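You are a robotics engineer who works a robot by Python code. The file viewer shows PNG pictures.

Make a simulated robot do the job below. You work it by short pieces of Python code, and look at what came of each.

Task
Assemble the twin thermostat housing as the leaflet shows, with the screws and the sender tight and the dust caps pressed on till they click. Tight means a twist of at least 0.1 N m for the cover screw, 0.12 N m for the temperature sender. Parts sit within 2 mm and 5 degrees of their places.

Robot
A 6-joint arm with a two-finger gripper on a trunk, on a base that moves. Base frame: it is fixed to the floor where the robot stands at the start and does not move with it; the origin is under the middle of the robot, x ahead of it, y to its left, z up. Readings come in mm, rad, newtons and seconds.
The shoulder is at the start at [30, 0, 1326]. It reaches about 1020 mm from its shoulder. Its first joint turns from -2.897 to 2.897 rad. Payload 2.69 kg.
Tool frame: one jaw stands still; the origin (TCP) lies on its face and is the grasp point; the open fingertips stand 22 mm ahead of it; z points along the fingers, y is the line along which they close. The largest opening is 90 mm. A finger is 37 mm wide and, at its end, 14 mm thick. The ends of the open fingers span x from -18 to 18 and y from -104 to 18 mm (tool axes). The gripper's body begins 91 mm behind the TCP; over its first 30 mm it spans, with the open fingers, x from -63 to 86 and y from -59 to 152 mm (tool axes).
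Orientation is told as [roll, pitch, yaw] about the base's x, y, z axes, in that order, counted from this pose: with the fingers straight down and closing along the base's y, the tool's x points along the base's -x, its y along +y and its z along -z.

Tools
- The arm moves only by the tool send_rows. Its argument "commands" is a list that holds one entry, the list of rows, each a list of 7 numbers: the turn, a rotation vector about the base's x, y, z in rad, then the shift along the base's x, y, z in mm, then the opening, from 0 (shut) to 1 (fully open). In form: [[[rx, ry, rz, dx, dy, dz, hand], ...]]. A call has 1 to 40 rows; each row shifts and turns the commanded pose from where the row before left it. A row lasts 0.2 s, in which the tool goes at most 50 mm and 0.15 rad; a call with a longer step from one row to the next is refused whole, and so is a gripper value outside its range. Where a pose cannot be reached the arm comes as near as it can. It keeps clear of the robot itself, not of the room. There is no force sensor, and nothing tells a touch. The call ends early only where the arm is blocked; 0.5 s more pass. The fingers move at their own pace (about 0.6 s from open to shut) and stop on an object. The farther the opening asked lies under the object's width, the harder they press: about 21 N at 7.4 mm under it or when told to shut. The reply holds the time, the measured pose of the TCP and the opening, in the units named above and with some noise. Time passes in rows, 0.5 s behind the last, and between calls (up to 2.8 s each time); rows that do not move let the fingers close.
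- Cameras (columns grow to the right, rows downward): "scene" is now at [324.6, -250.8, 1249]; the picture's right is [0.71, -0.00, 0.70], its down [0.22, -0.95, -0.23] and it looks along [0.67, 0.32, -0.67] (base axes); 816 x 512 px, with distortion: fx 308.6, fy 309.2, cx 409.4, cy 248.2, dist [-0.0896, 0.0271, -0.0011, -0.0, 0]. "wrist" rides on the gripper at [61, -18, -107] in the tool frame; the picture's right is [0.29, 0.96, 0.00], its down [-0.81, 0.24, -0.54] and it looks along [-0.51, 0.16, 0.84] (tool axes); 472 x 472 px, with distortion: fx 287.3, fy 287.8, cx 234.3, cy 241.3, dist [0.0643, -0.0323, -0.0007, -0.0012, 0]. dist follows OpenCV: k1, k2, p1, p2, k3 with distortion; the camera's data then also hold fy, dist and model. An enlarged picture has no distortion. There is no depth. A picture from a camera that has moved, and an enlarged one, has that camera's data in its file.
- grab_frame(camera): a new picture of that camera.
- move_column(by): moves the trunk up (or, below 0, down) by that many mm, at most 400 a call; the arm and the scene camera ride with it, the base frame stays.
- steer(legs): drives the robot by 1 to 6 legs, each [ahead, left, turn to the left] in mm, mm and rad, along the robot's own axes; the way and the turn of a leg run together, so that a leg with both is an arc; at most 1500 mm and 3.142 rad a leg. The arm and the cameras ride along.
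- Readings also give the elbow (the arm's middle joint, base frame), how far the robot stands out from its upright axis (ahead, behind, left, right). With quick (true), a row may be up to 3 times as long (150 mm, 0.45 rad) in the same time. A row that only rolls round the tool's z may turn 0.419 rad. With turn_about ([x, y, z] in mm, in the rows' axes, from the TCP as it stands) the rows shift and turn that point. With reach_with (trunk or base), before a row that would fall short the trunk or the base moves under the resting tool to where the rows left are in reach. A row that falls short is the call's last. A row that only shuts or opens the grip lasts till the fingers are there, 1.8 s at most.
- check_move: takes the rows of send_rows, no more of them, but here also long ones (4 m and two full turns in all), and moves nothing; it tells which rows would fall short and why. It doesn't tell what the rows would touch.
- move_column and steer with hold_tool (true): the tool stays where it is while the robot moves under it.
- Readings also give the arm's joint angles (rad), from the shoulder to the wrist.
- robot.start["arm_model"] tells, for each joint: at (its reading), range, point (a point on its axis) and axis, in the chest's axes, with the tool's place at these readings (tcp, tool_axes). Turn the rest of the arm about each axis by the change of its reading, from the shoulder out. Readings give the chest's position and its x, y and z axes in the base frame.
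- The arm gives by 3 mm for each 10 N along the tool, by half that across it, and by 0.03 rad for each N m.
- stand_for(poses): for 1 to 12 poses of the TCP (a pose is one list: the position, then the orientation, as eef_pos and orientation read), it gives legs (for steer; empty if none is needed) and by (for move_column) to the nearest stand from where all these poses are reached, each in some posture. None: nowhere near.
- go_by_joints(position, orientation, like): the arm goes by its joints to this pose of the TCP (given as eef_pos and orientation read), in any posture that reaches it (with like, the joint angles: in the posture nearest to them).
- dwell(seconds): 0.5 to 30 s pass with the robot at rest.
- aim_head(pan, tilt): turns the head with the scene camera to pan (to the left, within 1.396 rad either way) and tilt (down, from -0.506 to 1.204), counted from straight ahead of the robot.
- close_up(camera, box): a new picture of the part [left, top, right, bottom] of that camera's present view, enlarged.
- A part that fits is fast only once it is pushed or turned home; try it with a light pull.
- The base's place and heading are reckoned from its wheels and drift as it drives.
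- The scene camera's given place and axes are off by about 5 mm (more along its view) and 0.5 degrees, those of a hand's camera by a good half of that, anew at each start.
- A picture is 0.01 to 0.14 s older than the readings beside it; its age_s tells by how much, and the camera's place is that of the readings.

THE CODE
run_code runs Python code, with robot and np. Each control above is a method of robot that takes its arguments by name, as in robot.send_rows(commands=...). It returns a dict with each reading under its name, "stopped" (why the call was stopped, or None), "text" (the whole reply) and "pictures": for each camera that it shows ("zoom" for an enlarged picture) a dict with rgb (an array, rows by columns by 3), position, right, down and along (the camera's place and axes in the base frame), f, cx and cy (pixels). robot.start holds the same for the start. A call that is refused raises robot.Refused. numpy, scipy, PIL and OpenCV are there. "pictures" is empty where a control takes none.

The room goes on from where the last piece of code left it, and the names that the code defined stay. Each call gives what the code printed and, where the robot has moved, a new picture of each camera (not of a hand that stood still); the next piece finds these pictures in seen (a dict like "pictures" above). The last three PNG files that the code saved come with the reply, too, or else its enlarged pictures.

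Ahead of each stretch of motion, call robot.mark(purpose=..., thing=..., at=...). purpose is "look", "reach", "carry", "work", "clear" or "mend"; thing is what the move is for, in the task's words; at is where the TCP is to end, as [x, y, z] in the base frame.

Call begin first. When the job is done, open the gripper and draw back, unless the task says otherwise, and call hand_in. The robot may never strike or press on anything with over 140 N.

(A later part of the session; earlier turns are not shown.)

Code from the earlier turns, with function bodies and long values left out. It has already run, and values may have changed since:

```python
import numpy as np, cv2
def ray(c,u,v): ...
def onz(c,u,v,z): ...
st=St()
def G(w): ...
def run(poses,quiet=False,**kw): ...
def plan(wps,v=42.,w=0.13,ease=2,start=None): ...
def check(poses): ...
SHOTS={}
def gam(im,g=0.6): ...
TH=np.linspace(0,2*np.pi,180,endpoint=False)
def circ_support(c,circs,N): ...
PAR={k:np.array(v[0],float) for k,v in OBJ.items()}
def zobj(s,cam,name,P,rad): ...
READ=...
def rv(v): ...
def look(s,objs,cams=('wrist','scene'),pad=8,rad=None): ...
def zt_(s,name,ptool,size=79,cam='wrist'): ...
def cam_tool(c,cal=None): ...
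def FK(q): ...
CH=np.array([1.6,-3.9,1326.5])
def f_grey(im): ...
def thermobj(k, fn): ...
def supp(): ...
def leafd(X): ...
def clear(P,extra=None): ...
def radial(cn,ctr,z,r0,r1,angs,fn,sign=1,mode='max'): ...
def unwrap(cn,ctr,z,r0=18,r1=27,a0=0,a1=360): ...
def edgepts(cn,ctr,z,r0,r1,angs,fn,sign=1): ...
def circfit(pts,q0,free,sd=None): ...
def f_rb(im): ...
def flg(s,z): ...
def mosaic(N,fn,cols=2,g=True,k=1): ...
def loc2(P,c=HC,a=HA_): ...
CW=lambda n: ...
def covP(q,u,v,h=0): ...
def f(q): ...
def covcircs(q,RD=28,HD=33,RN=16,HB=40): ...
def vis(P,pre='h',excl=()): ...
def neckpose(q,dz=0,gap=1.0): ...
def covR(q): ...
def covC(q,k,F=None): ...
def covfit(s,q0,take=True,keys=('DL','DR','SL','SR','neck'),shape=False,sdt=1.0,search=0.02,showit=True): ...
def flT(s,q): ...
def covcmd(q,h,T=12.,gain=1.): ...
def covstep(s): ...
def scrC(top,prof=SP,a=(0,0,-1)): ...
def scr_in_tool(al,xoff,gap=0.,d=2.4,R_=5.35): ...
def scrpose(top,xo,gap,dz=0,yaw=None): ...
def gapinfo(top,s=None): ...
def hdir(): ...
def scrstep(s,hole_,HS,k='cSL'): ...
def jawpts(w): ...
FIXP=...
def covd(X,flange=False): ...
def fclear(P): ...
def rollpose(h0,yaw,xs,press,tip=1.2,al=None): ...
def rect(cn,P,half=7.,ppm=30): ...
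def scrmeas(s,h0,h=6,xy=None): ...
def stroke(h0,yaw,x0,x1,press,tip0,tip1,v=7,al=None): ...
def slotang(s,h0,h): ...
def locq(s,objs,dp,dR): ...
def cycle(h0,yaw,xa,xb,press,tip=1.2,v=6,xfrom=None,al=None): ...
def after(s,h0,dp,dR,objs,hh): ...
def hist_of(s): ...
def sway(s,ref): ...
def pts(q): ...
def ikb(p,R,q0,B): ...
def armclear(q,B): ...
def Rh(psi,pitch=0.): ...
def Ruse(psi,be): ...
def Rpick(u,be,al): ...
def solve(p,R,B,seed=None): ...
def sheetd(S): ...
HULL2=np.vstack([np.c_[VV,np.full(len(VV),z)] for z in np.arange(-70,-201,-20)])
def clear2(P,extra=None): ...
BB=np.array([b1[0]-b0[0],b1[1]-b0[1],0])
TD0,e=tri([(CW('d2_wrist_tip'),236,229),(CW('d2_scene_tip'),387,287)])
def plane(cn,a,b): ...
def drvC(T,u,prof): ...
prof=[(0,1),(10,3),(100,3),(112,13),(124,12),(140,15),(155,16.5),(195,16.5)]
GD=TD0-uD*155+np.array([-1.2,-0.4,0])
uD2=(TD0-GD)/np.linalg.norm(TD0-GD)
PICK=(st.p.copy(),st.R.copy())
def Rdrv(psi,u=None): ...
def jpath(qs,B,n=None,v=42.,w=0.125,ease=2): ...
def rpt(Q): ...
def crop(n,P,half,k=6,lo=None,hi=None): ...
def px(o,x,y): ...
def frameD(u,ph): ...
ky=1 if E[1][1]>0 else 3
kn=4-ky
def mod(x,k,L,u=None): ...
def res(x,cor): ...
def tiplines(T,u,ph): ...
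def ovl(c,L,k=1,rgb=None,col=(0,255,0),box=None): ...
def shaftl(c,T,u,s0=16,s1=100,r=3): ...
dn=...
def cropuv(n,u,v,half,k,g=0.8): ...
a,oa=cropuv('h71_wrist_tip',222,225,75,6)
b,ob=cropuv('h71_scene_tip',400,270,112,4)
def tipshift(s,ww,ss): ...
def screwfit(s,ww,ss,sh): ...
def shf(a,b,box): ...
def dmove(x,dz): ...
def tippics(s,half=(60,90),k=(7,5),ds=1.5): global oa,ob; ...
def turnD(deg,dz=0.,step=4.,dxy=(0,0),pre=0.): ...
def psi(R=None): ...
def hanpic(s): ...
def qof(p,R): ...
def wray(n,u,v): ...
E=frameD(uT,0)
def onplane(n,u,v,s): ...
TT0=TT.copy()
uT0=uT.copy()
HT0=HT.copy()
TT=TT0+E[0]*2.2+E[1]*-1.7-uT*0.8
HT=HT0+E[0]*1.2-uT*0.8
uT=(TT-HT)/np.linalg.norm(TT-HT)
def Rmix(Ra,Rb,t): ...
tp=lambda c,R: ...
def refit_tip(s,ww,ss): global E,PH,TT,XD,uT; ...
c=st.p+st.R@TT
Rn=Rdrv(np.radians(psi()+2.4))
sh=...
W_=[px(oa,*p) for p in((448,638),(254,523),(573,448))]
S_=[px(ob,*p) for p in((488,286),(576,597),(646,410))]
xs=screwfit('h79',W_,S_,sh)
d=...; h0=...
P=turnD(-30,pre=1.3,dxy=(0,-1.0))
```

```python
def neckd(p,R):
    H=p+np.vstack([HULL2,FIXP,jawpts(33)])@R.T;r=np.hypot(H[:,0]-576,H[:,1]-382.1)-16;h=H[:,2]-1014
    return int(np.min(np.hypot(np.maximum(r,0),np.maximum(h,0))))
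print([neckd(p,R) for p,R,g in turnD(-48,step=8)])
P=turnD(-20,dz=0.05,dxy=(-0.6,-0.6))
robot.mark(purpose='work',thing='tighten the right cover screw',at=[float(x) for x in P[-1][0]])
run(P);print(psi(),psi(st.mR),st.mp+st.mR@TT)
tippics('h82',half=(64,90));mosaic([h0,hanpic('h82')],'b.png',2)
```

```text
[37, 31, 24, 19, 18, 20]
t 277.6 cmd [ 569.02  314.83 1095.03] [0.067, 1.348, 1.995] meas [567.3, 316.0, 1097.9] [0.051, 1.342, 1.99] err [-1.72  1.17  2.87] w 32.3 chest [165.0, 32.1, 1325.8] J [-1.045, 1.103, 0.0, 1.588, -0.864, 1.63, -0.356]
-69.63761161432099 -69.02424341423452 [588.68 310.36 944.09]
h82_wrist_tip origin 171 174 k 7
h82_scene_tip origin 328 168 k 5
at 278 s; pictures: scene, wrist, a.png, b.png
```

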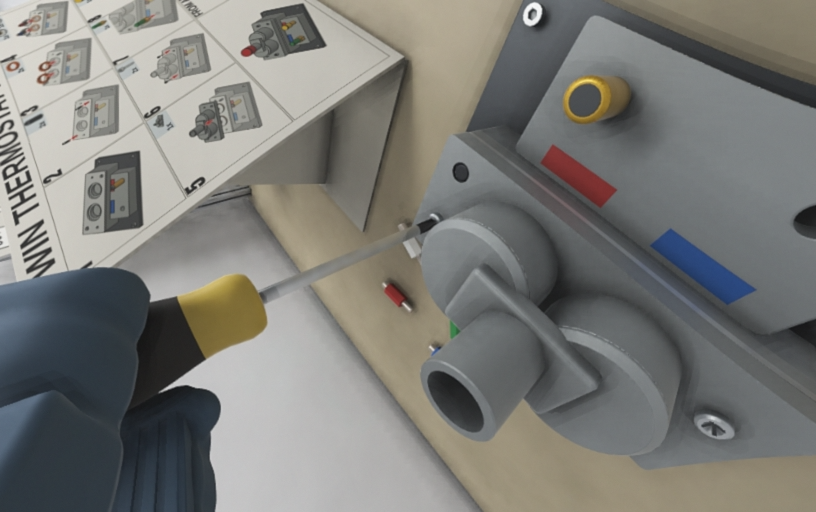

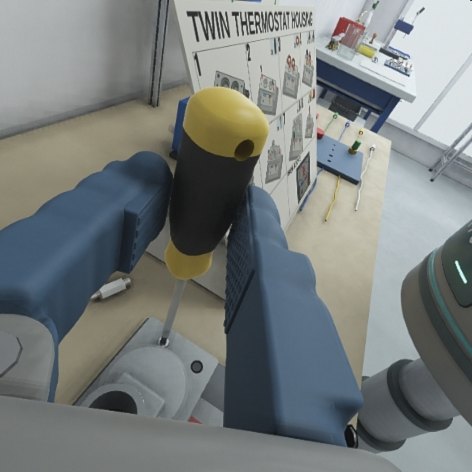

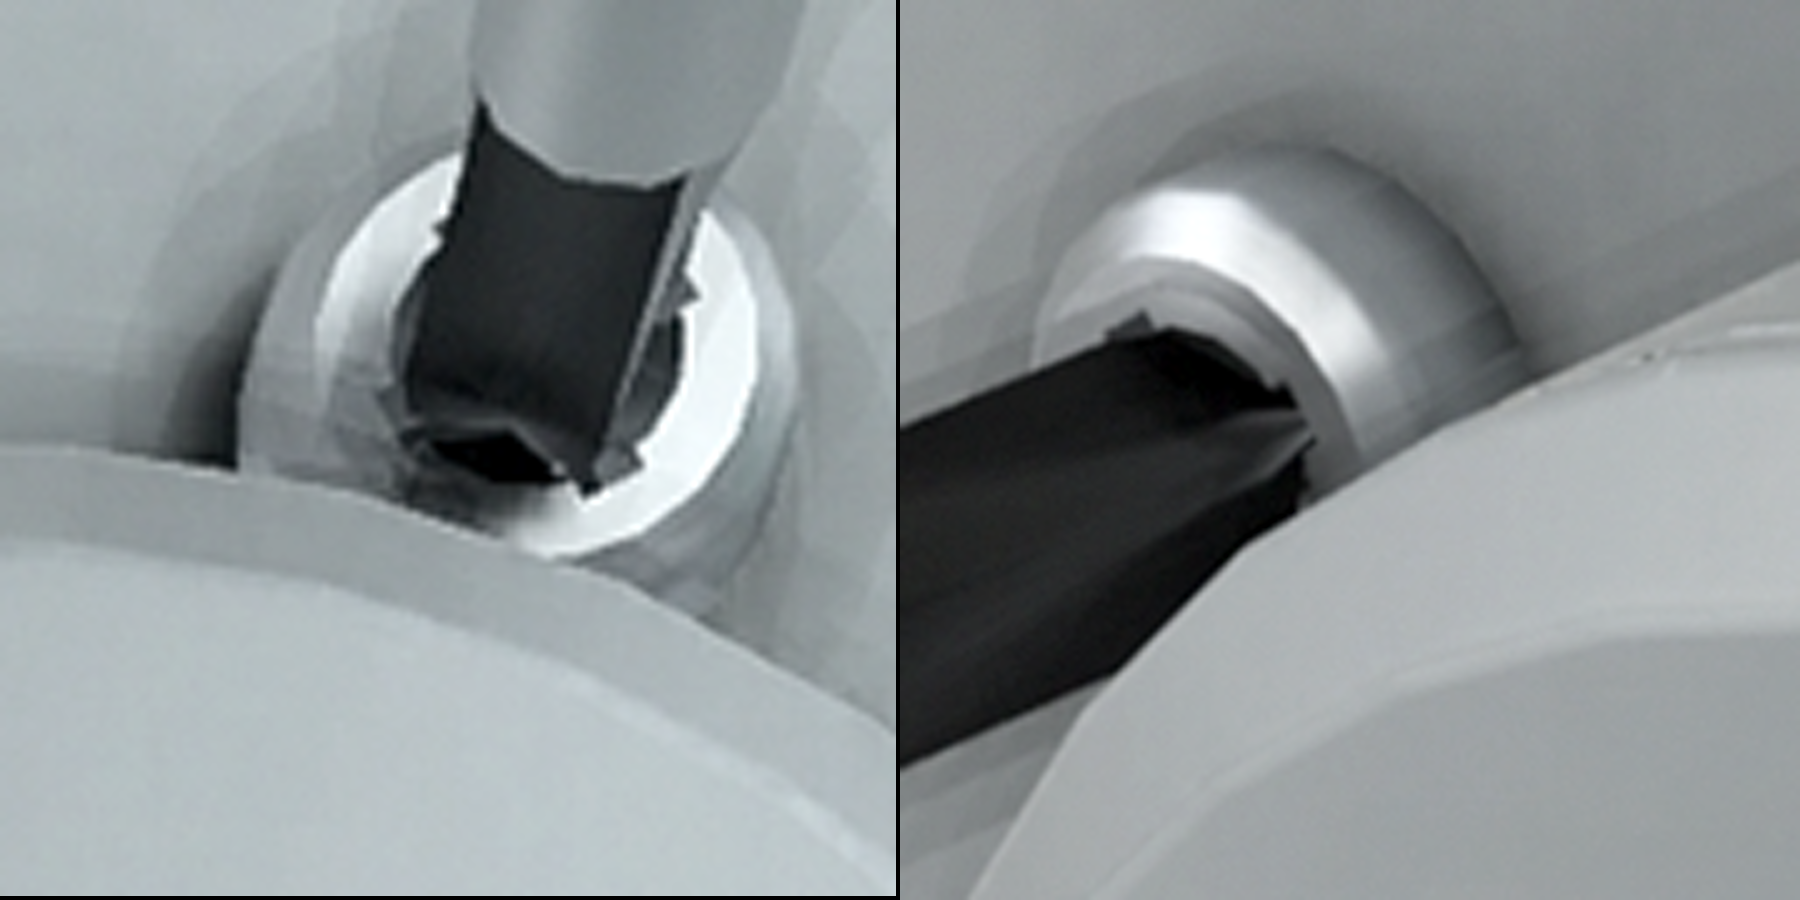

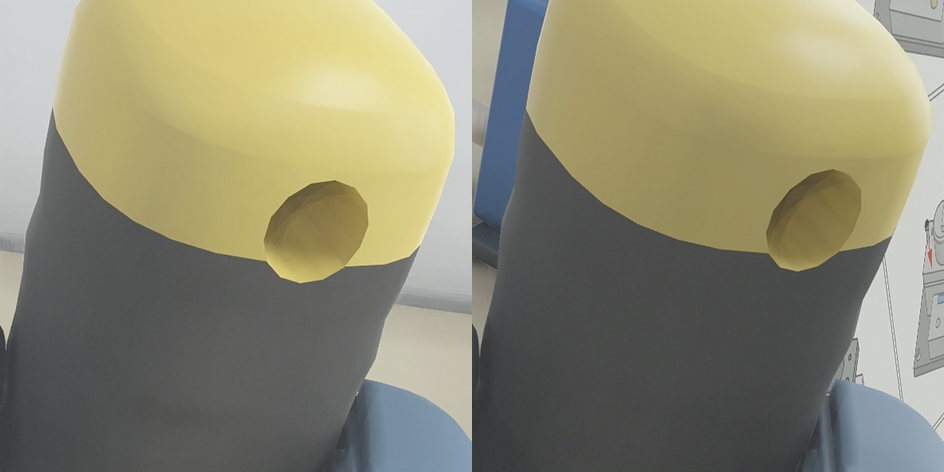

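```python
print(onplane('h82_wrist_tip',*px((171,174,7),535,352),2.3))
TTo=TT.copy();HT=HT+E[0]*0.5-uT*0.3;TT=TT+E[0]*0.4+E[1]*-1.1-uT*0.3;uT=(TT-HT)/np.linalg.norm(TT-HT);E=frameD(uT,0);DRV=np.array([TT-uT*s for s in np.linspace(0,203,15)])
# the driver's place at the pick, in command coordinates
TP=PICK[0]+PICK[1]@TT0;uP=PICK[1]@uT0;print(TP,uP)
def Rput(al):
    y=np.cross([0,0,1.],uP);y/=np.linalg.norm(y);dn=np.cross(y,uP);f=dn*np.cos(al)+y*np.sin(al)
    return np.c_[f,np.cross(-uP,f),-uP]@np.c_[E[0],E[1],-uT].T
for al in (3,6,8,10):
    R=Rput(np.radians(al));p=TP-R@TT;t=p-np.array([.9,1,-1.4])
    H=t+HULL2@R.T
    print(al,p.round(1),[round((t+jawpts(w)@R.T)[:,2].min(),1) for w in (33,42,52)],round((t+FIXP@R.T)[:,2].min(),1),int(sheetd(H).min()),H[:,0].max().round(0))
```

```text
[ 0.73 -0.99]
[846.44  25.56 882.41] [ 0.28 -0.96 -0.08]
3 [819.2 175.6 910.1] [np.float64(888.1), np.float64(887.5), np.float64(887.5)] 885.1 62 940.0
6 [818.4 175.3 910.9] [np.float64(886.7), np.float64(885.8), np.float64(885.4)] 886.1 58 934.0
8 [817.9 175.1 911.4] [np.float64(885.8), np.float64(884.5), np.float64(884.0)] 886.7 55 931.0
10 [817.3 174.9 912. ] [np.float64(885.0), np.float64(883.3), np.float64(882.6)] 887.4 52 927.0
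at 278 s; pictures: none, as the robot has not moved
```

```python
Rq=Rput(np.radians(10));pq=TP-Rq@TT
c0=st.p+st.R@TT;Rb=rv(np.array([0,0,np.radians(3)]))@st.R
P1=[tp(c0+[0,0,0.7],Rb),tp(c0+[0,-0.3,4.5],Rb),tp(c0+[0.5,-1,14],Rb)]
qs=qof(*P1[-1][:2]);qe=ikb(pq+[0,0,14],Rq,np.array([-0.29,1.18,1.39,-0.29,0.52,1.8]),BB)
qa=ikb(P1[-1][0]+[10,0,40],Rb,qs,BB)
qb=ikb(pq+[-12,95,95],Rq,qe,BB);qb2=ikb(pq+[0,14,48],Rq,qe,BB)
qc=qa*0.5+qb*0.5;print(FK(qc)[0]+CH+BB);qc=ikb(FK(qc)[0]+CH+BB+[0,30,25],FK(qc)[1],qc,BB)
Q=jpath([qs,qa,qc,qb,qb2,qe],BB,w=0.135);print(len(Q))
for p,R,q in Q[::2]:
    H=p+np.vstack([HULL2,FIXP,jawpts(33)])@R.T;D=p+DRV@R.T
    print(p.round(0),'tip',D[0].round(0),'sheet',int(sheetd(H).min()),int(sheetd(D).min()),int(armclear(q,BB)),'neck',neckd(p,R),dn(D),'xmax',int(H[:,0].max()),'zmin',int(H[:,2].min()),q.round(2))
```

```text
[ 658.75  284.12 1033.76]
32
[ 572.  313. 1119.] tip [592. 307. 966.] sheet 112 106 371 neck 46 61 xmax 623 zmin 1050 [-1.05  1.06  1.62 -0.9   1.63 -0.38]
[ 592.  301. 1144.] tip [623. 305. 992.] sheet 99 100 355 neck 67 74 xmax 642 zmin 1073 [-0.99  1.    1.62 -0.89  1.62 -0.33]
[ 605.  298. 1127.] tip [661. 322. 985.] sheet 84 94 339 neck 49 86 xmax 658 zmin 1053 [-0.94  1.    1.59 -0.83  1.54 -0.14]
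[ 615.  300. 1111.] tip [698. 337. 985.] sheet 74 87 326 neck 32 102 xmax 670 zmin 1036 [-0.91  0.99  1.56 -0.77  1.46  0.06]
[ 626.  305. 1095.] tip [733. 344. 990.] sheet 69 83 315 neck 35 114 xmax 680 zmin 1027 [-0.87  0.99  1.53 -0.71  1.39  0.26]
[ 637.  310. 1081.] tip [765. 343. 998.] sheet 67 82 303 neck 42 118 xmax 690 zmin 1025 [-0.84  0.99  1.51 -0.66  1.3   0.45]
[ 650.  314. 1067.] tip [ 792.  331. 1007.] sheet 67 84 289 neck 46 113 xmax 716 zmin 1030 [-0.8   0.99  1.49 -0.61  1.22  0.65]
[ 664.  313. 1053.] tip [ 814.  306. 1013.] sheet 66 86 270 neck 50 101 xmax 739 zmin 1024 [-0.75  0.99  1.49 -0.56  1.14  0.84]
[ 676.  313. 1042.] tip [ 825.  277. 1018.] sheet 70 95 253 neck 58 88 xmax 758 zmin 1013 [-0.72  0.99  1.49 -0.51  1.06  1.05]
[ 688.  314. 1033.] tip [ 827.  248. 1021.] sheet 77 109 239 neck 65 78 xmax 788 zmin 1002 [-0.68  0.99  1.49 -0.47  0.98  1.25]
[ 701.  315. 1025.] tip [ 823.  219. 1019.] sheet 80 123 225 neck 64 77 xmax 820 zmin 993 [-0.65  0.99  1.48 -0.43  0.91  1.46]
[ 718.  315. 1018.] tip [ 815.  194. 1013.] sheet 80 134 209 neck 67 88 xmax 846 zmin 987 [-0.61  1.    1.48 -0.39  0.83  1.65]
[ 742.  309. 1012.] tip [ 809.  170. 1001.] sheet 81 118 191 neck 87 114 xmax 869 zmin 983 [-0.57  1.    1.48 -0.36  0.73  1.84]
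[ 780.  289. 1008.] tip [818. 141. 984.] sheet 72 113 165 neck 128 163 xmax 897 zmin 980 [-0.49  1.    1.48 -0.33  0.6   1.99]
[817. 226. 988.] tip [845.  77. 958.] sheet 52 118 124 neck 177 223 xmax 925 zmin 959 [-0.36  1.03  1.51 -0.34  0.46  1.97]
[818. 177. 936.] tip [847.  28. 907.] sheet 50 98 89 neck 192 253 xmax 927 zmin 907 [-0.29  1.11  1.51 -0.39  0.38  1.94]
at 278 s; pictures: none, as the robot has not moved
```

```python
P=P1+[(p,R,0.) for p,R,q in Q];P[-1]=(pq+[0,0,14],Rq,0.);print(len(P),check(P))
robot.mark(purpose='carry',thing='screwdriver back to its place',at=[float(x) for x in pq])
run(P)
look('d6',[])
for cam in ('wrist','scene'): zt_('d6','tip',TT,79 if cam=='wrist' else 136,cam)
ims=[]
for n in ('d6_wrist_tip','d6_scene_tip'):
    c=cam_tool(SHOTS[n]);ims.append(ovl(c,shaftl(c,TT,uT)+tiplines(TT,uT,np.radians(35))))
mosaic(ims,'a.png',2);print(st.mp+st.mR@TT,READ['d3'][0]+READ['d3'][1]@TT0,st.mp+st.mR@HT,READ['d3'][0]+READ['d3'][1]@HT0)
```

```text
35 every row is in reach
t 284.9 cmd [817.34 174.91 925.96] [0.175, -0.139, -1.313] meas [817.3, 177.6, 925.8] [0.178, -0.145, -1.317] err [-0.04  2.69 -0.16] w 32.3 chest [165.8, 31.6, 1325.9] J [-0.286, 1.112, 0.0, 1.527, -0.436, 0.354, 1.99]
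[845.96  27.98 897.17] [845.95  25.56 883.79] [802.53 176.14 908.71] [801.66 173.44 895.41]
at 285 s; pictures: scene, wrist, a.png
```

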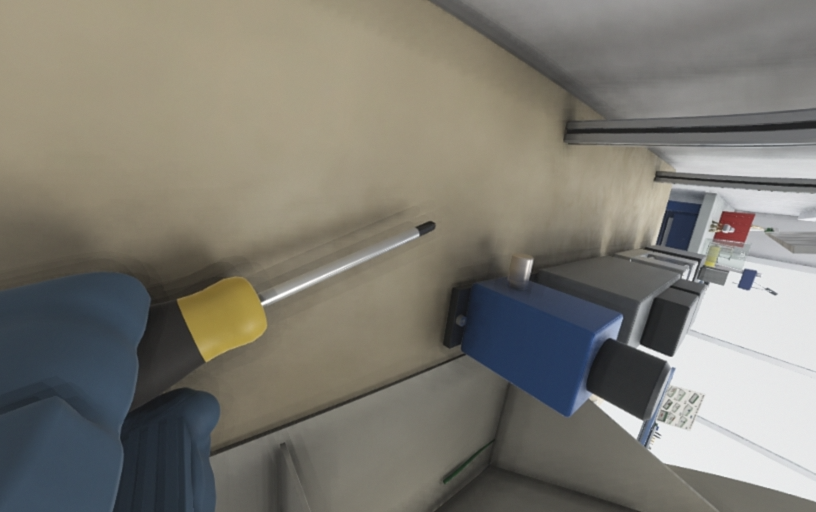

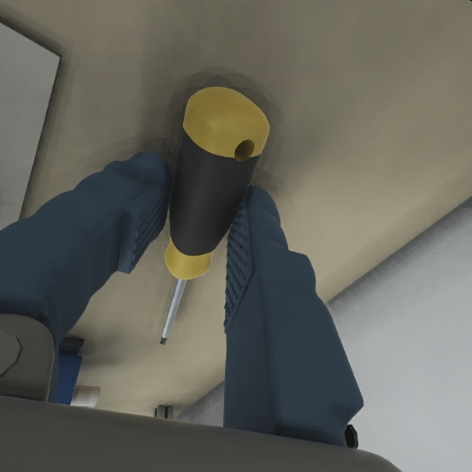

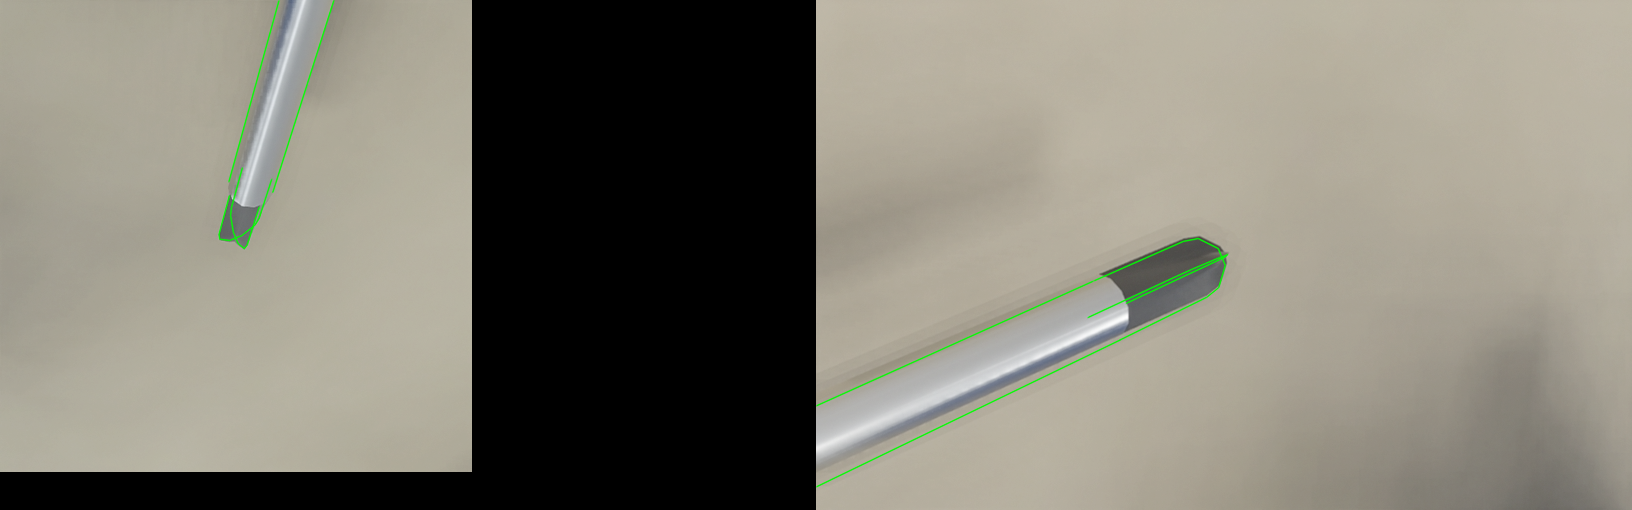

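```python
robot.mark(purpose='carry',thing='screwdriver back to its place',at=[float(x) for x in pq])
pr=pq+[0,-1.5,0.3]
run([(pr+[0,0,7],Rq,0.),(pr+[0,0,2],Rq,0.),(pr,Rq,0.),(pr,Rq,0.)],quiet=True)
robot.mark(purpose='clear',thing='screwdriver',at=[float(x) for x in pr+[0,10,60]])
yy=Rq[:,1].copy();yy[2]=0
run([(pr,Rq,G(44)),(pr+yy*2.5+[0,0,1],Rq,G(44))]+plan([(pr+yy*3+[0,0,20],Rq,G(44)),(pr+yy*2+[0,8,55],Rq,G(44))],v=25,start=(pr+yy*2.5+[0,0,1],Rq,G(44))))
look('d7',[])
for cam in ('wrist','scene'): zobj('d7',cam,'tip',TD0,15);zobj('d7',cam,'han',GD,45)
ims=[]
for n in ['d7_wrist_han','d7_scene_tip']:
    c=CW(n);im=gam(c['rgb']).copy()
    for s_,r_ in prof:
        cs=drvC(TD0,uD2,[(s_,r_)])[0]
        h,pt=circ_support(c,cs,np.c_[np.cos(TH),np.sin(TH)])
        cv2.polylines(im,[np.round(pt*16).astype(np.int32)],True,(0,255,0),1,cv2.LINE_AA,4)
    ims.append(im)
mosaic(ims+['d2_wrist_han','d2_scene_tip'],'a.png',2)
```

```text
t 288.1 cmd [819.23 181.96 967.26] [0.175, -0.139, -1.313] meas [817.5, 184.7, 968.5] [0.169, -0.143, -1.32] err [-1.73  2.74  1.24] w 44.3 chest [166.9, 31.7, 1325.6] J [-0.297, 1.033, 0.0, 1.548, -0.368, 0.417, 1.929]
at 288 s; pictures: scene, wrist, a.png
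```

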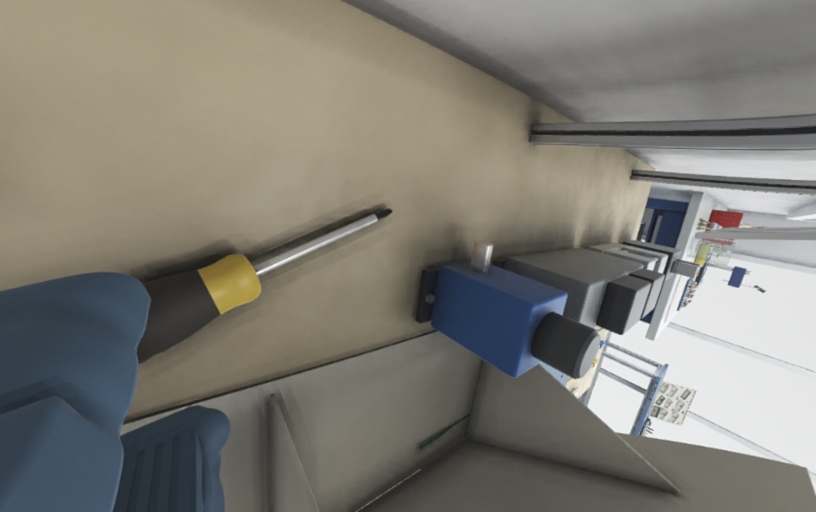

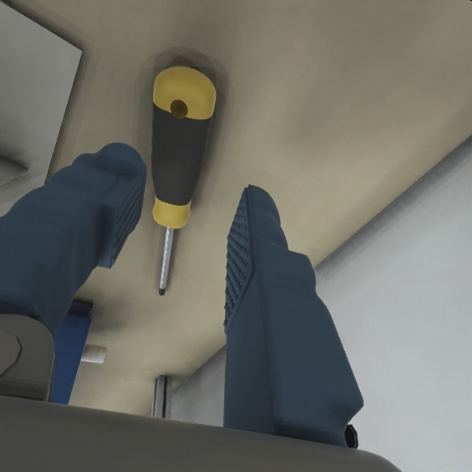

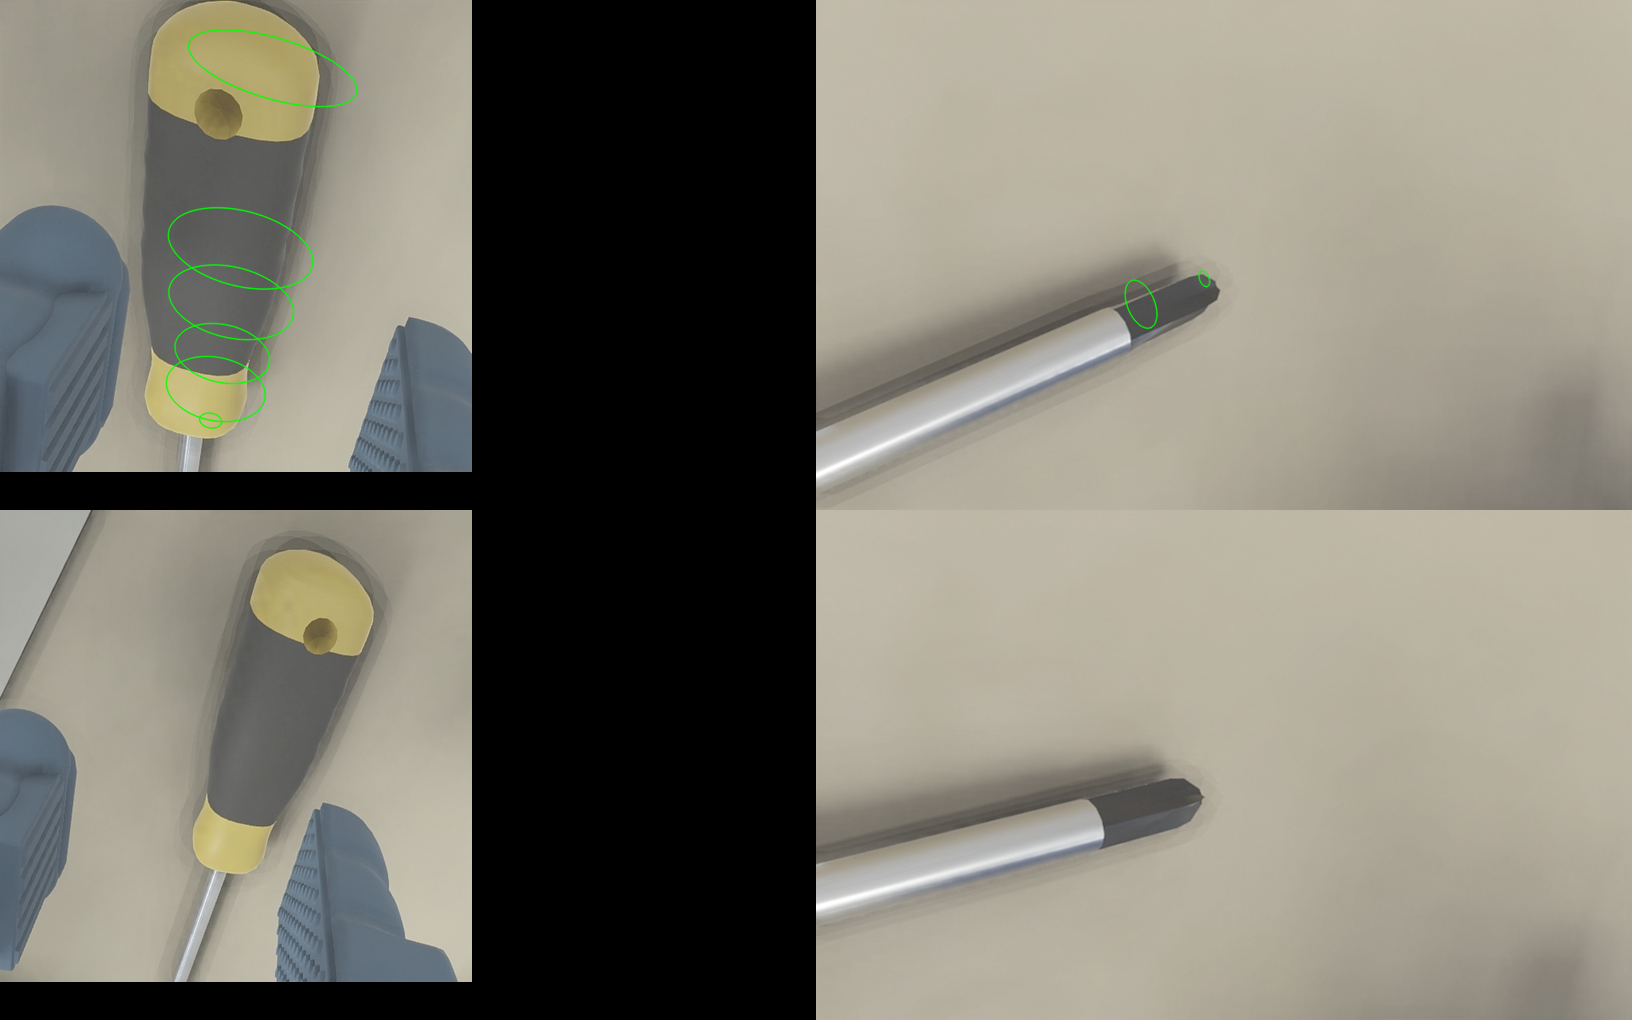

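```python
look('d8',[])
zobj('d8','wrist','han',GD,45)
mosaic(['d7_wrist_han','d8_wrist_han','d3_wrist_han'],'a.png',3,k=1)
def rollof(n,hole,L,R_):
    c=CW(n);A=onz(c,*((np.array(L)+R_)/2),897.5);o,d=ray(c,*hole);u=uD2
    # hit the hole's ray with the handle cylinder
    w=o-A;w-=u*(w@u);dd=d-u*(d@u);t=np.roots([dd@dd,2*w@dd,w@w-15.5**2]).real.min();r=w+dd*t
    y=np.cross([0,0,1.],u);return A.round(1),round(np.degrees(np.arctan2(r@y,r[2])),1)
print(rollof('d2_wrist_han',(320,126),(251,90),(368,130)),rollof('d3_wrist_han',(299,135),(199,90),(372,125)),rollof('d7_wrist_han',(218,113),(149,85),(316,105)))
```

```text
(array([790.2, 205. , 897.5]), np.float64(7.7)) (array([791.2, 204.3, 897.5]), np.float64(7.7)) (array([783.3, 200.8, 897.5]), np.float64(-10.1))
at 288 s; pictures: a.png
```

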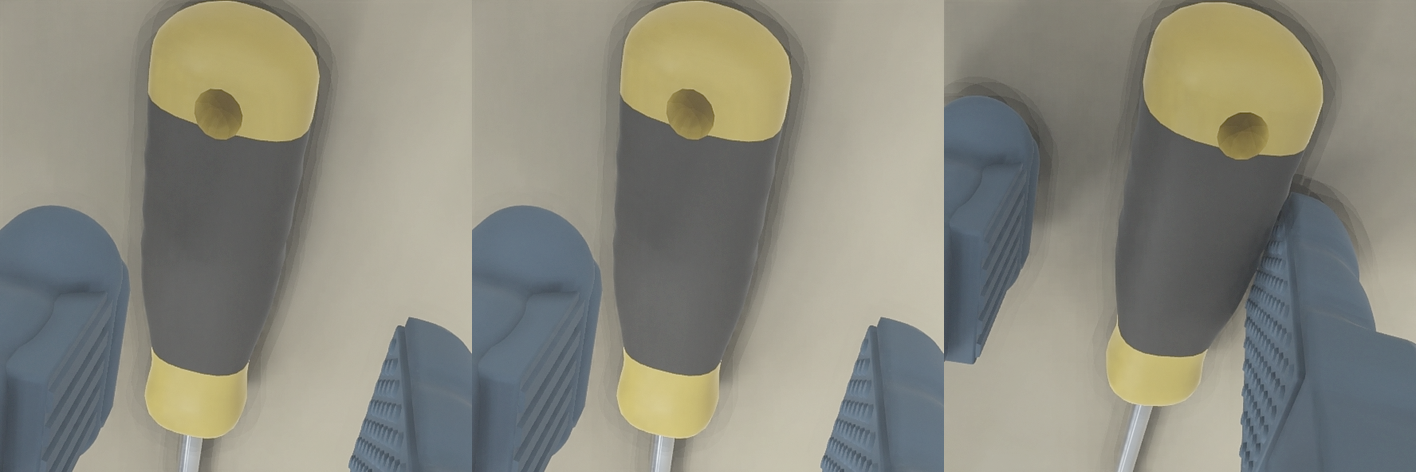

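```python
ks=[k for k in SHOTS if 'sdt' in k];print(ks[-14:]);print([k for k in SHOTS if k.startswith('m')][:80])
print(PAR['sdt'],PAR['send'],PAR['nip'],PAR['red'],PAR['yel'])
print(HULL2.round(0).tolist())
print(FIXP.round(0).tolist())
mosaic(ks[-6:],'a.png',2,k=1)
```

```text
, -59.0, -170.0], [-25.0, -59.0, -170.0], [-25.0, -59.0, -170.0], [-25.0, -59.0, -170.0], [-16.0, -59.0, -170.0], [-7.0, -59.0, -170.0], [2.0, -59.0, -170.0], [11.0, -59.0, -170.0], [19.0, -59.0, -170.0], [19.0, -59.0, -170.0], [31.0, -54.0, -170.0], [43.0, -49.0, -170.0], [55.0, -45.0, -170.0], [67.0, -40.0, -170.0], [79.0, -35.0, -170.0], [79.0, -35.0, -170.0], [81.0, -32.0, -170.0], [83.0, -29.0, -170.0], [84.0, -26.0, -170.0], [86.0, -23.0, -170.0], [88.0, -20.0, -170.0], [88.0, -20.0, -170.0], [88.0, -18.0, -170.0], [88.0, -17.0, -170.0], [88.0, -15.0, -170.0], [88.0, -14.0, -170.0], [88.0, -12.0, -170.0], [88.0, -12.0, -170.0], [78.0, 13.0, -170.0], [68.0, 38.0, -170.0], [57.0, 64.0, -170.0], [47.0, 89.0, -170.0], [37.0, 114.0, -170.0], [37.0, 114.0, -170.0], [14.0, 114.0, -170.0], [-10.0, 113.0, -170.0], [-33.0, 112.0, -170.0], [-56.0, 111.0, -170.0], [-79.0, 110.0, -170.0], [-79.0, 110.0, -190.0], [-81.0, 103.0, -190.0], [-82.0, 97.0, -190.0], [-84.0, 90.0, -190.0], [-86.0, 83.0, -190.0], [-87.0, 76.0, -190.0], [-87.0, 76.0, -190.0], [-86.0, 61.0, -190.0], [-85.0, 45.0, -190.0], [-85.0, 29.0, -190.0], [-84.0, 14.0, -190.0], [-83.0, -2.0, -190.0], [-83.0, -2.0, -190.0], [-72.0, -13.0, -190.0], [-60.0, -25.0, -190.0], [-49.0, -36.0, -190.0], [-38.0, -47.0, -190.0], [-26.0, -59.0, -190.0], [-26.0, -59.0, -190.0], [-26.0, -59.0, -190.0], [-26.0, -59.0, -190.0], [-25.0, -59.0, -190.0], [-25.0, -59.0, -190.0], [-25.0, -59.0, -190.0], [-25.0, -59.0, -190.0], [-16.0, -59.0, -190.0], [-7.0, -59.0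, -190.0], [2.0, -59.0, -190.0], [11.0, -59.0, -190.0], [19.0, -59.0, -190.0], [19.0, -59.0, -190.0], [31.0, -54.0, -190.0], [43.0, -49.0, -190.0], [55.0, -45.0, -190.0], [67.0, -40.0, -190.0], [79.0, -35.0, -190.0], [79.0, -35.0, -190.0], [81.0, -32.0, -190.0], [83.0, -29.0, -190.0], [84.0, -26.0, -190.0], [86.0, -23.0, -190.0], [88.0, -20.0, -190.0], [88.0, -20.0, -190.0], [88.0, -18.0, -190.0], [88.0, -17.0, -190.0], [88.0, -15.0, -190.0], [88.0, -14.0, -190.0], [88.0, -12.0, -190.0], [88.0, -12.0, -190.0], [78.0, 13.0, -190.0], [68.0, 38.0, -190.0], [57.0, 64.0, -190.0], [47.0, 89.0, -190.0], [37.0, 114.0, -190.0], [37.0, 114.0, -190.0], [14.0, 114.0, -190.0], [-10.0, 113.0, -190.0], [-33.0, 112.0, -190.0], [-56.0, 111.0, -190.0], [-79.0, 110.0, -190.0]]
[[-19.0, 0.0, 24.0], [-19.0, 5.0, 24.0], [-19.0, 9.0, 24.0], [-19.0, 14.0, 24.0], [-19.0, 0.0, 15.0], [-19.0, 6.0, 15.0], [-19.0, 11.0, 15.0], [-19.0, 17.0, 15.0], [-19.0, 0.0, 5.0], [-19.0, 6.0, 5.0], [-19.0, 12.0, 5.0], [-19.0, 18.0, 5.0], [-19.0, 0.0, -8.0], [-19.0, 7.0, -8.0], [-19.0, 15.0, -8.0], [-19.0, 22.0, -8.0], [-19.0, 0.0, -20.0], [-19.0, 9.0, -20.0], [-19.0, 17.0, -20.0], [-19.0, 26.0, -20.0], [-19.0, 0.0, -35.0], [-19.0, 11.0, -35.0], [-19.0, 23.0, -35.0], [-19.0, 34.0, -35.0], [-19.0, 0.0, -50.0], [-19.0, 13.0, -50.0], [-19.0, 27.0, -50.0], [-19.0, 40.0, -50.0], [-19.0, 0.0, -65.0], [-19.0, 15.0, -65.0], [-19.0, 30.0, -65.0], [-19.0, 45.0, -65.0], [-14.0, 0.0, 24.0], [-14.0, 5.0, 24.0], [-14.0, 9.0, 24.0], [-14.0, 14.0, 24.0], [-14.0, 0.0, 15.0], [-14.0, 6.0, 15.0], [-14.0, 11.0, 15.0], [-14.0, 17.0, 15.0], [-14.0, 0.0, 5.0], [-14.0, 6.0, 5.0], [-14.0, 12.0, 5.0], [-14.0, 18.0, 5.0], [-14.0, 0.0, -8.0], [-14.0, 7.0, -8.0], [-14.0, 15.0, -8.0], [-14.0, 22.0, -8.0], [-14.0, 0.0, -20.0], [-14.0, 9.0, -20.0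], [-14.0, 17.0, -20.0], [-14.0, 26.0, -20.0], [-14.0, 0.0, -35.0], [-14.0, 11.0, -35.0], [-14.0, 23.0, -35.0], [-14.0, 34.0, -35.0], [-14.0, 0.0, -50.0], [-14.0, 13.0, -50.0], [-14.0, 27.0, -50.0], [-14.0, 40.0, -50.0], [-14.0, 0.0, -65.0], [-14.0, 15.0, -65.0], [-14.0, 30.0, -65.0], [-14.0, 45.0, -65.0], [-9.0, 0.0, 24.0], [-9.0, 5.0, 24.0], [-9.0, 9.0, 24.0], [-9.0, 14.0, 24.0], [-9.0, 0.0, 15.0], [-9.0, 6.0, 15.0], [-9.0, 11.0, 15.0], [-9.0, 17.0, 15.0], [-9.0, 0.0, 5.0], [-9.0, 6.0, 5.0], [-9.0, 12.0, 5.0], [-9.0, 18.0, 5.0], [-9.0, 0.0, -8.0], [-9.0, 7.0, -8.0], [-9.0, 15.0, -8.0], [-9.0, 22.0, -8.0], [-9.0, 0.0, -20.0], [-9.0, 9.0, -20.0], [-9.0, 17.0, -20.0], [-9.0, 26.0, -20.0], [-9.0, 0.0, -35.0], [-9.0, 11.0, -35.0], [-9.0, 23.0, -35.0], [-9.0, 34.0, -35.0], [-9.0, 0.0, -50.0], [-9.0, 13.0, -50.0], [-9.0, 27.0, -50.0], [-9.0, 40.0, -50.0], [-9.0, 0.0, -65.0], [-9.0, 15.0, -65.0], [-9.0, 30.0, -65.0], [-9.0, 45.0, -65.0], [-5.0, 0.0, 24.0], [-5.0, 5.0, 24.0], [-5.0, 9.0, 24.0], [-5.0, 14.0, 24.0], [-5.0, 0.0, 15.0], [-5.0, 6.0, 15.0], [-5.0, 11.0, 15.0], [-5.0, 17.0, 15.0], [-5.0, 0.0, 5.0], [-5.0, 6.0, 5.0], [-5.0, 12.0, 5.0], [-5.0, 18.0, 5.0], [-5.0, 0.0, -8.0], [-5.0, 7.0, -8.0], [-5.0, 15.0, -8.0], [-5.0, 22.0, -8.0], [-5.0, 0.0, -20.0], [-5.0, 9.0, -20.0], [-5.0, 17.0, -20.0], [-5.0, 26.0, -20.0], [-5.0, 0.0, -35.0], [-5.0, 11.0, -35.0], [-5.0, 23.0, -35.0], [-5.0, 34.0, -35.0], [-5.0, 0.0, -50.0], [-5.0, 13.0, -50.0], [-5.0, 27.0, -50.0], [-5.0, 40.0, -50.0], [-5.0, 0.0, -65.0], [-5.0, 15.0, -65.0], [-5.0, 30.0, -65.0], [-5.0, 45.0, -65.0], [0.0, 0.0, 24.0], [0.0, 5.0, 24.0], [0.0, 9.0, 24.0], [0.0, 14.0, 24.0], [0.0, 0.0, 15.0], [0.0, 6.0, 15.0], [0.0, 11.0, 15.0], [0.0, 17.0, 15.0], [0.0, 0.0, 5.0], [0.0, 6.0, 5.0], [0.0, 12.0, 5.0], [0.0, 18.0, 5.0],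 [0.0, 0.0, -8.0], [0.0, 7.0, -8.0], [0.0, 15.0, -8.0], [0.0, 22.0, -8.0], [0.0, 0.0, -20.0], [0.0, 9.0, -20.0], [0.0, 17.0, -20.0], [0.0, 26.0, -20.0], [0.0, 0.0, -35.0], [0.0, 11.0, -35.0], [0.0, 23.0, -35.0], [0.0, 34.0, -35.0], [0.0, 0.0, -50.0], [0.0, 13.0, -50.0], [0.0, 27.0, -50.0], [0.0, 40.0, -50.0], [0.0, 0.0, -65.0], [0.0, 15.0, -65.0], [0.0, 30.0, -65.0], [0.0, 45.0, -65.0], [5.0, 0.0, 24.0], [5.0, 5.0, 24.0], [5.0, 9.0, 24.0], [5.0, 14.0, 24.0], [5.0, 0.0, 15.0], [5.0, 6.0, 15.0], [5.0, 11.0, 15.0], [5.0, 17.0, 15.0], [5.0, 0.0, 5.0], [5.0, 6.0, 5.0], [5.0, 12.0, 5.0], [5.0, 18.0, 5.0], [5.0, 0.0, -8.0], [5.0, 7.0, -8.0], [5.0, 15.0, -8.0], [5.0, 22.0, -8.0], [5.0, 0.0, -20.0], [5.0, 9.0, -20.0], [5.0, 17.0, -20.0], [5.0, 26.0, -20.0], [5.0, 0.0, -35.0], [5.0, 11.0, -35.0], [5.0, 23.0, -35.0], [5.0, 34.0, -35.0], [5.0, 0.0, -50.0], [5.0, 13.0, -50.0], [5.0, 27.0, -50.0], [5.0, 40.0, -50.0], [5.0, 0.0, -65.0], [5.0, 15.0, -65.0], [5.0, 30.0, -65.0], [5.0, 45.0, -65.0], [9.0, 0.0, 24.0], [9.0, 5.0, 24.0], [9.0, 9.0, 24.0], [9.0, 14.0, 24.0], [9.0, 0.0, 15.0], [9.0, 6.0, 15.0], [9.0, 11.0, 15.0], [9.0, 17.0, 15.0], [9.0, 0.0, 5.0], [9.0, 6.0, 5.0], [9.0, 12.0, 5.0], [9.0, 18.0, 5.0], [9.0, 0.0, -8.0], [9.0, 7.0, -8.0], [9.0, 15.0, -8.0], [9.0, 22.0, -8.0], [9.0, 0.0, -20.0], [9.0, 9.0, -20.0], [9.0, 17.0, -20.0], [9.0, 26.0, -20.0], [9.0, 0.0, -35.0], [9.0, 11.0, -35.0], [9.0, 23.0, -35.0], [9.0, 34.0, -35.0], [9.0, 0.0, -50.0], [9.0, 13.0, -50.0], [9.0, 27.0, -50.0], [9.0, 40.0, -50.0], [9.0, 0.0, -65.0], [9.0, 15.0, -65.0], [9.0, 30.0, -65.0], [9.0, 45.0, -65.0], [14.0, 0.0, 24.0], [14.0, 5.0, 24.0], [14.0, 9.0, 24.0], [14.0, 14.0, 24.0], [14.0, 0.0, 15.0], [14.0, 6.0, 15.0], [14.0, 11.0, 15.0], [14.0, 17.0, 15.0], [14.0, 0.0, 5.0], [14.0, 6.0, 5.0], [14.0, 12.0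, 5.0], [14.0, 18.0, 5.0], [14.0, 0.0, -8.0], [14.0, 7.0, -8.0], [14.0, 15.0, -8.0], [14.0, 22.0, -8.0], [14.0, 0.0, -20.0], [14.0, 9.0, -20.0], [14.0, 17.0, -20.0], [14.0, 26.0, -20.0], [14.0, 0.0, -35.0], [14.0, 11.0, -35.0], [14.0, 23.0, -35.0], [14.0, 34.0, -35.0], [14.0, 0.0, -50.0], [14.0, 13.0, -50.0], [14.0, 27.0, -50.0], [14.0, 40.0, -50.0], [14.0, 0.0, -65.0], [14.0, 15.0, -65.0], [14.0, 30.0, -65.0], [14.0, 45.0, -65.0], [19.0, 0.0, 24.0], [19.0, 5.0, 24.0], [19.0, 9.0, 24.0], [19.0, 14.0, 24.0], [19.0, 0.0, 15.0], [19.0, 6.0, 15.0], [19.0, 11.0, 15.0], [19.0, 17.0, 15.0], [19.0, 0.0, 5.0], [19.0, 6.0, 5.0], [19.0, 12.0, 5.0], [19.0, 18.0, 5.0], [19.0, 0.0, -8.0], [19.0, 7.0, -8.0], [19.0, 15.0, -8.0], [19.0, 22.0, -8.0], [19.0, 0.0, -20.0], [19.0, 9.0, -20.0], [19.0, 17.0, -20.0], [19.0, 26.0, -20.0], [19.0, 0.0, -35.0], [19.0, 11.0, -35.0], [19.0, 23.0, -35.0], [19.0, 34.0, -35.0], [19.0, 0.0, -50.0], [19.0, 13.0, -50.0], [19.0, 27.0, -50.0], [19.0, 40.0, -50.0], [19.0, 0.0, -65.0], [19.0, 15.0, -65.0], [19.0, 30.0, -65.0], [19.0, 45.0, -65.0]]
at 288 s; pictures: a.png
```

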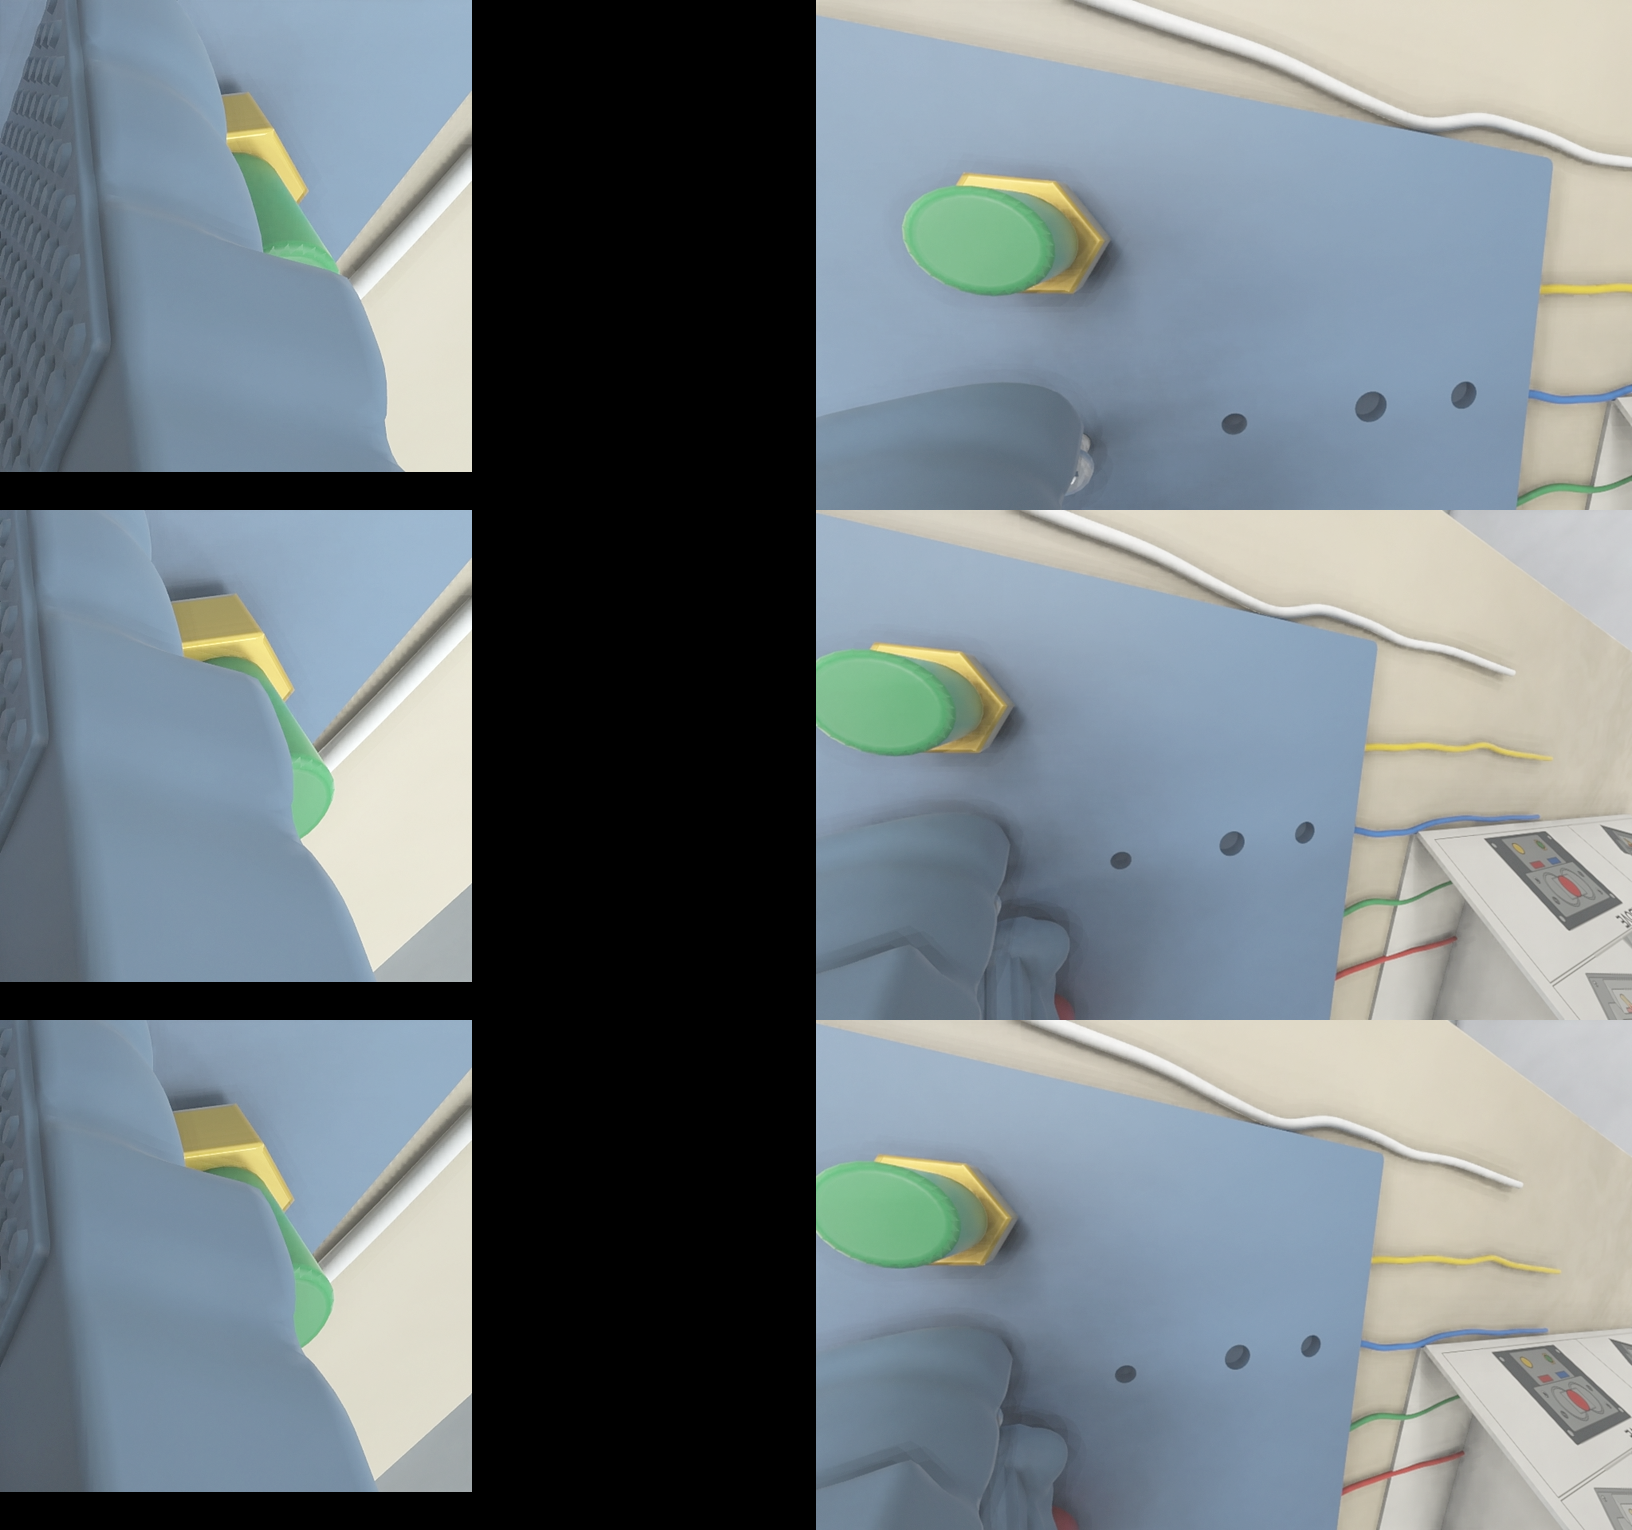

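```python
ks=[k for k in SHOTS if 'sdt' in k];print(ks[-12:]);print([k for k in SHOTS if k[0]=='m' and k.count('_')>1][:70])
print(PAR['sdt'],PAR['send'],PAR['nip'],PAR['red'],PAR['yel'])
for z in np.unique(HULL2[:,2].round(0)): H=HULL2[abs(HULL2[:,2]-z)<.6];print(z,H[:,:2].min(0).round(0),H[:,:2].max(0).round(0),end=' | ')
n=ks[-5];c=CW(n);print(n)
V=np.array([onz(c,u-816,v,905.4) for u,v in ((964,174),(1057,180),(1106,240),(1071,292))]);print(V,np.degrees(np.arctan2(*(V[:,:2]-PAR['sdt'][:2]).T[::-1])),np.linalg.norm(V[:,:2]-PAR['sdt'][:2],axis=1))
```

```text
['t22_wrist_sdt', 't23_wrist_sdt', 't24_wrist_sdt', 't25_wrist_sdt', 't26_wrist_sdt', 't27_wrist_sdt', 't27_scene_sdt', 't28_wrist_sdt', 't28_scene_sdt', 't29_wrist_sdt', 't29_scene_sdt']
['m1_wrist_00', 'm1_wrist_01', 'm1_wrist_02', 'm1_wrist_10', 'm1_wrist_11', 'm1_wrist_12', 'm1_wrist_20', 'm1_wrist_21', 'm1_wrist_22', 'm1_scene_00', 'm1_scene_01', 'm1_scene_02', 'm1_scene_10', 'm1_scene_11', 'm1_scene_12', 'm1_scene_20', 'm1_scene_21', 'm1_scene_22', 'm1b_scene_00', 'm1b_scene_01', 'm1b_scene_02', 'm1b_scene_10', 'm1b_scene_11', 'm1b_scene_12', 'm1b_scene_20', 'm1b_scene_21', 'm1b_scene_22', 'm1b_wrist_00', 'm1b_wrist_01', 'm1b_wrist_02', 'm1b_wrist_10', 'm1b_wrist_11', 'm1b_wrist_12', 'm1b_wrist_20', 'm1b_wrist_21', 'm1b_wrist_22', 'm2_wrist_ringA', 'm2_wrist_ringB', 'm2_wrist_d1', 'm2_wrist_d2', 'm2_scene_ringA', 'm2_scene_ringB', 'm2_scene_d1', 'm2_scene_d2', 'm3_wrist_d1', 'm3_wrist_d2', 'm3_wrist_ringA', 'm3_wrist_ringB', 'm3_scene_d1', 'm3_scene_ringB', 'm4_wrist_d1', 'm4_wrist_d2', 'm4_wrist_ringA', 'm4_wrist_ringB', 'm5_wrist_d1', 'm5_wrist_d2', 'm5_wrist_ringA', 'm5_wrist_ringB', 'm6_wrist_d1', 'm6_wrist_d2', 'm6_wrist_ringA', 'm6_wrist_ringB', 'm7_wrist_d2', 'm7_wrist_ringA', 'm7_wrist_ringB', 'm7_wrist_held',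 'm8_wrist_d2', 'm8_wrist_ringA', 'm8_wrist_ringB', 'm8_wrist_held']
[ 474.68 -425.87  926.3     8.41   20.01] [499.55 423.69 913.34   6.24] [497.76 344.05 943.28   5.43] [ 581.76 -422.85  907.55   18.83   15.12] [ 651.97 -436.14  907.61   10.86   15.13]
-190.0 [-87. -59.] [ 88. 114.] | -170.0 [-87. -59.] [ 88. 114.] | -150.0 [-87. -59.] [ 88. 114.] | -130.0 [-87. -59.] [ 88. 114.] | -110.0 [-87. -59.] [ 88. 114.] | -90.0 [-87. -59.] [ 88. 114.] | -70.0 [-87. -59.] [ 88. 114.] | t27_scene_sdt
[[ 464.57 -432.66  905.4 ]
 [ 463.44 -419.9   905.4 ]
 [ 474.07 -413.01  905.4 ]
 [ 485.22 -419.34  905.4 ]] [-146.11  152.03   92.72   31.8 ] [12.19 12.73 12.88 12.39]
at 288 s; pictures: none, as the robot has not moved
```

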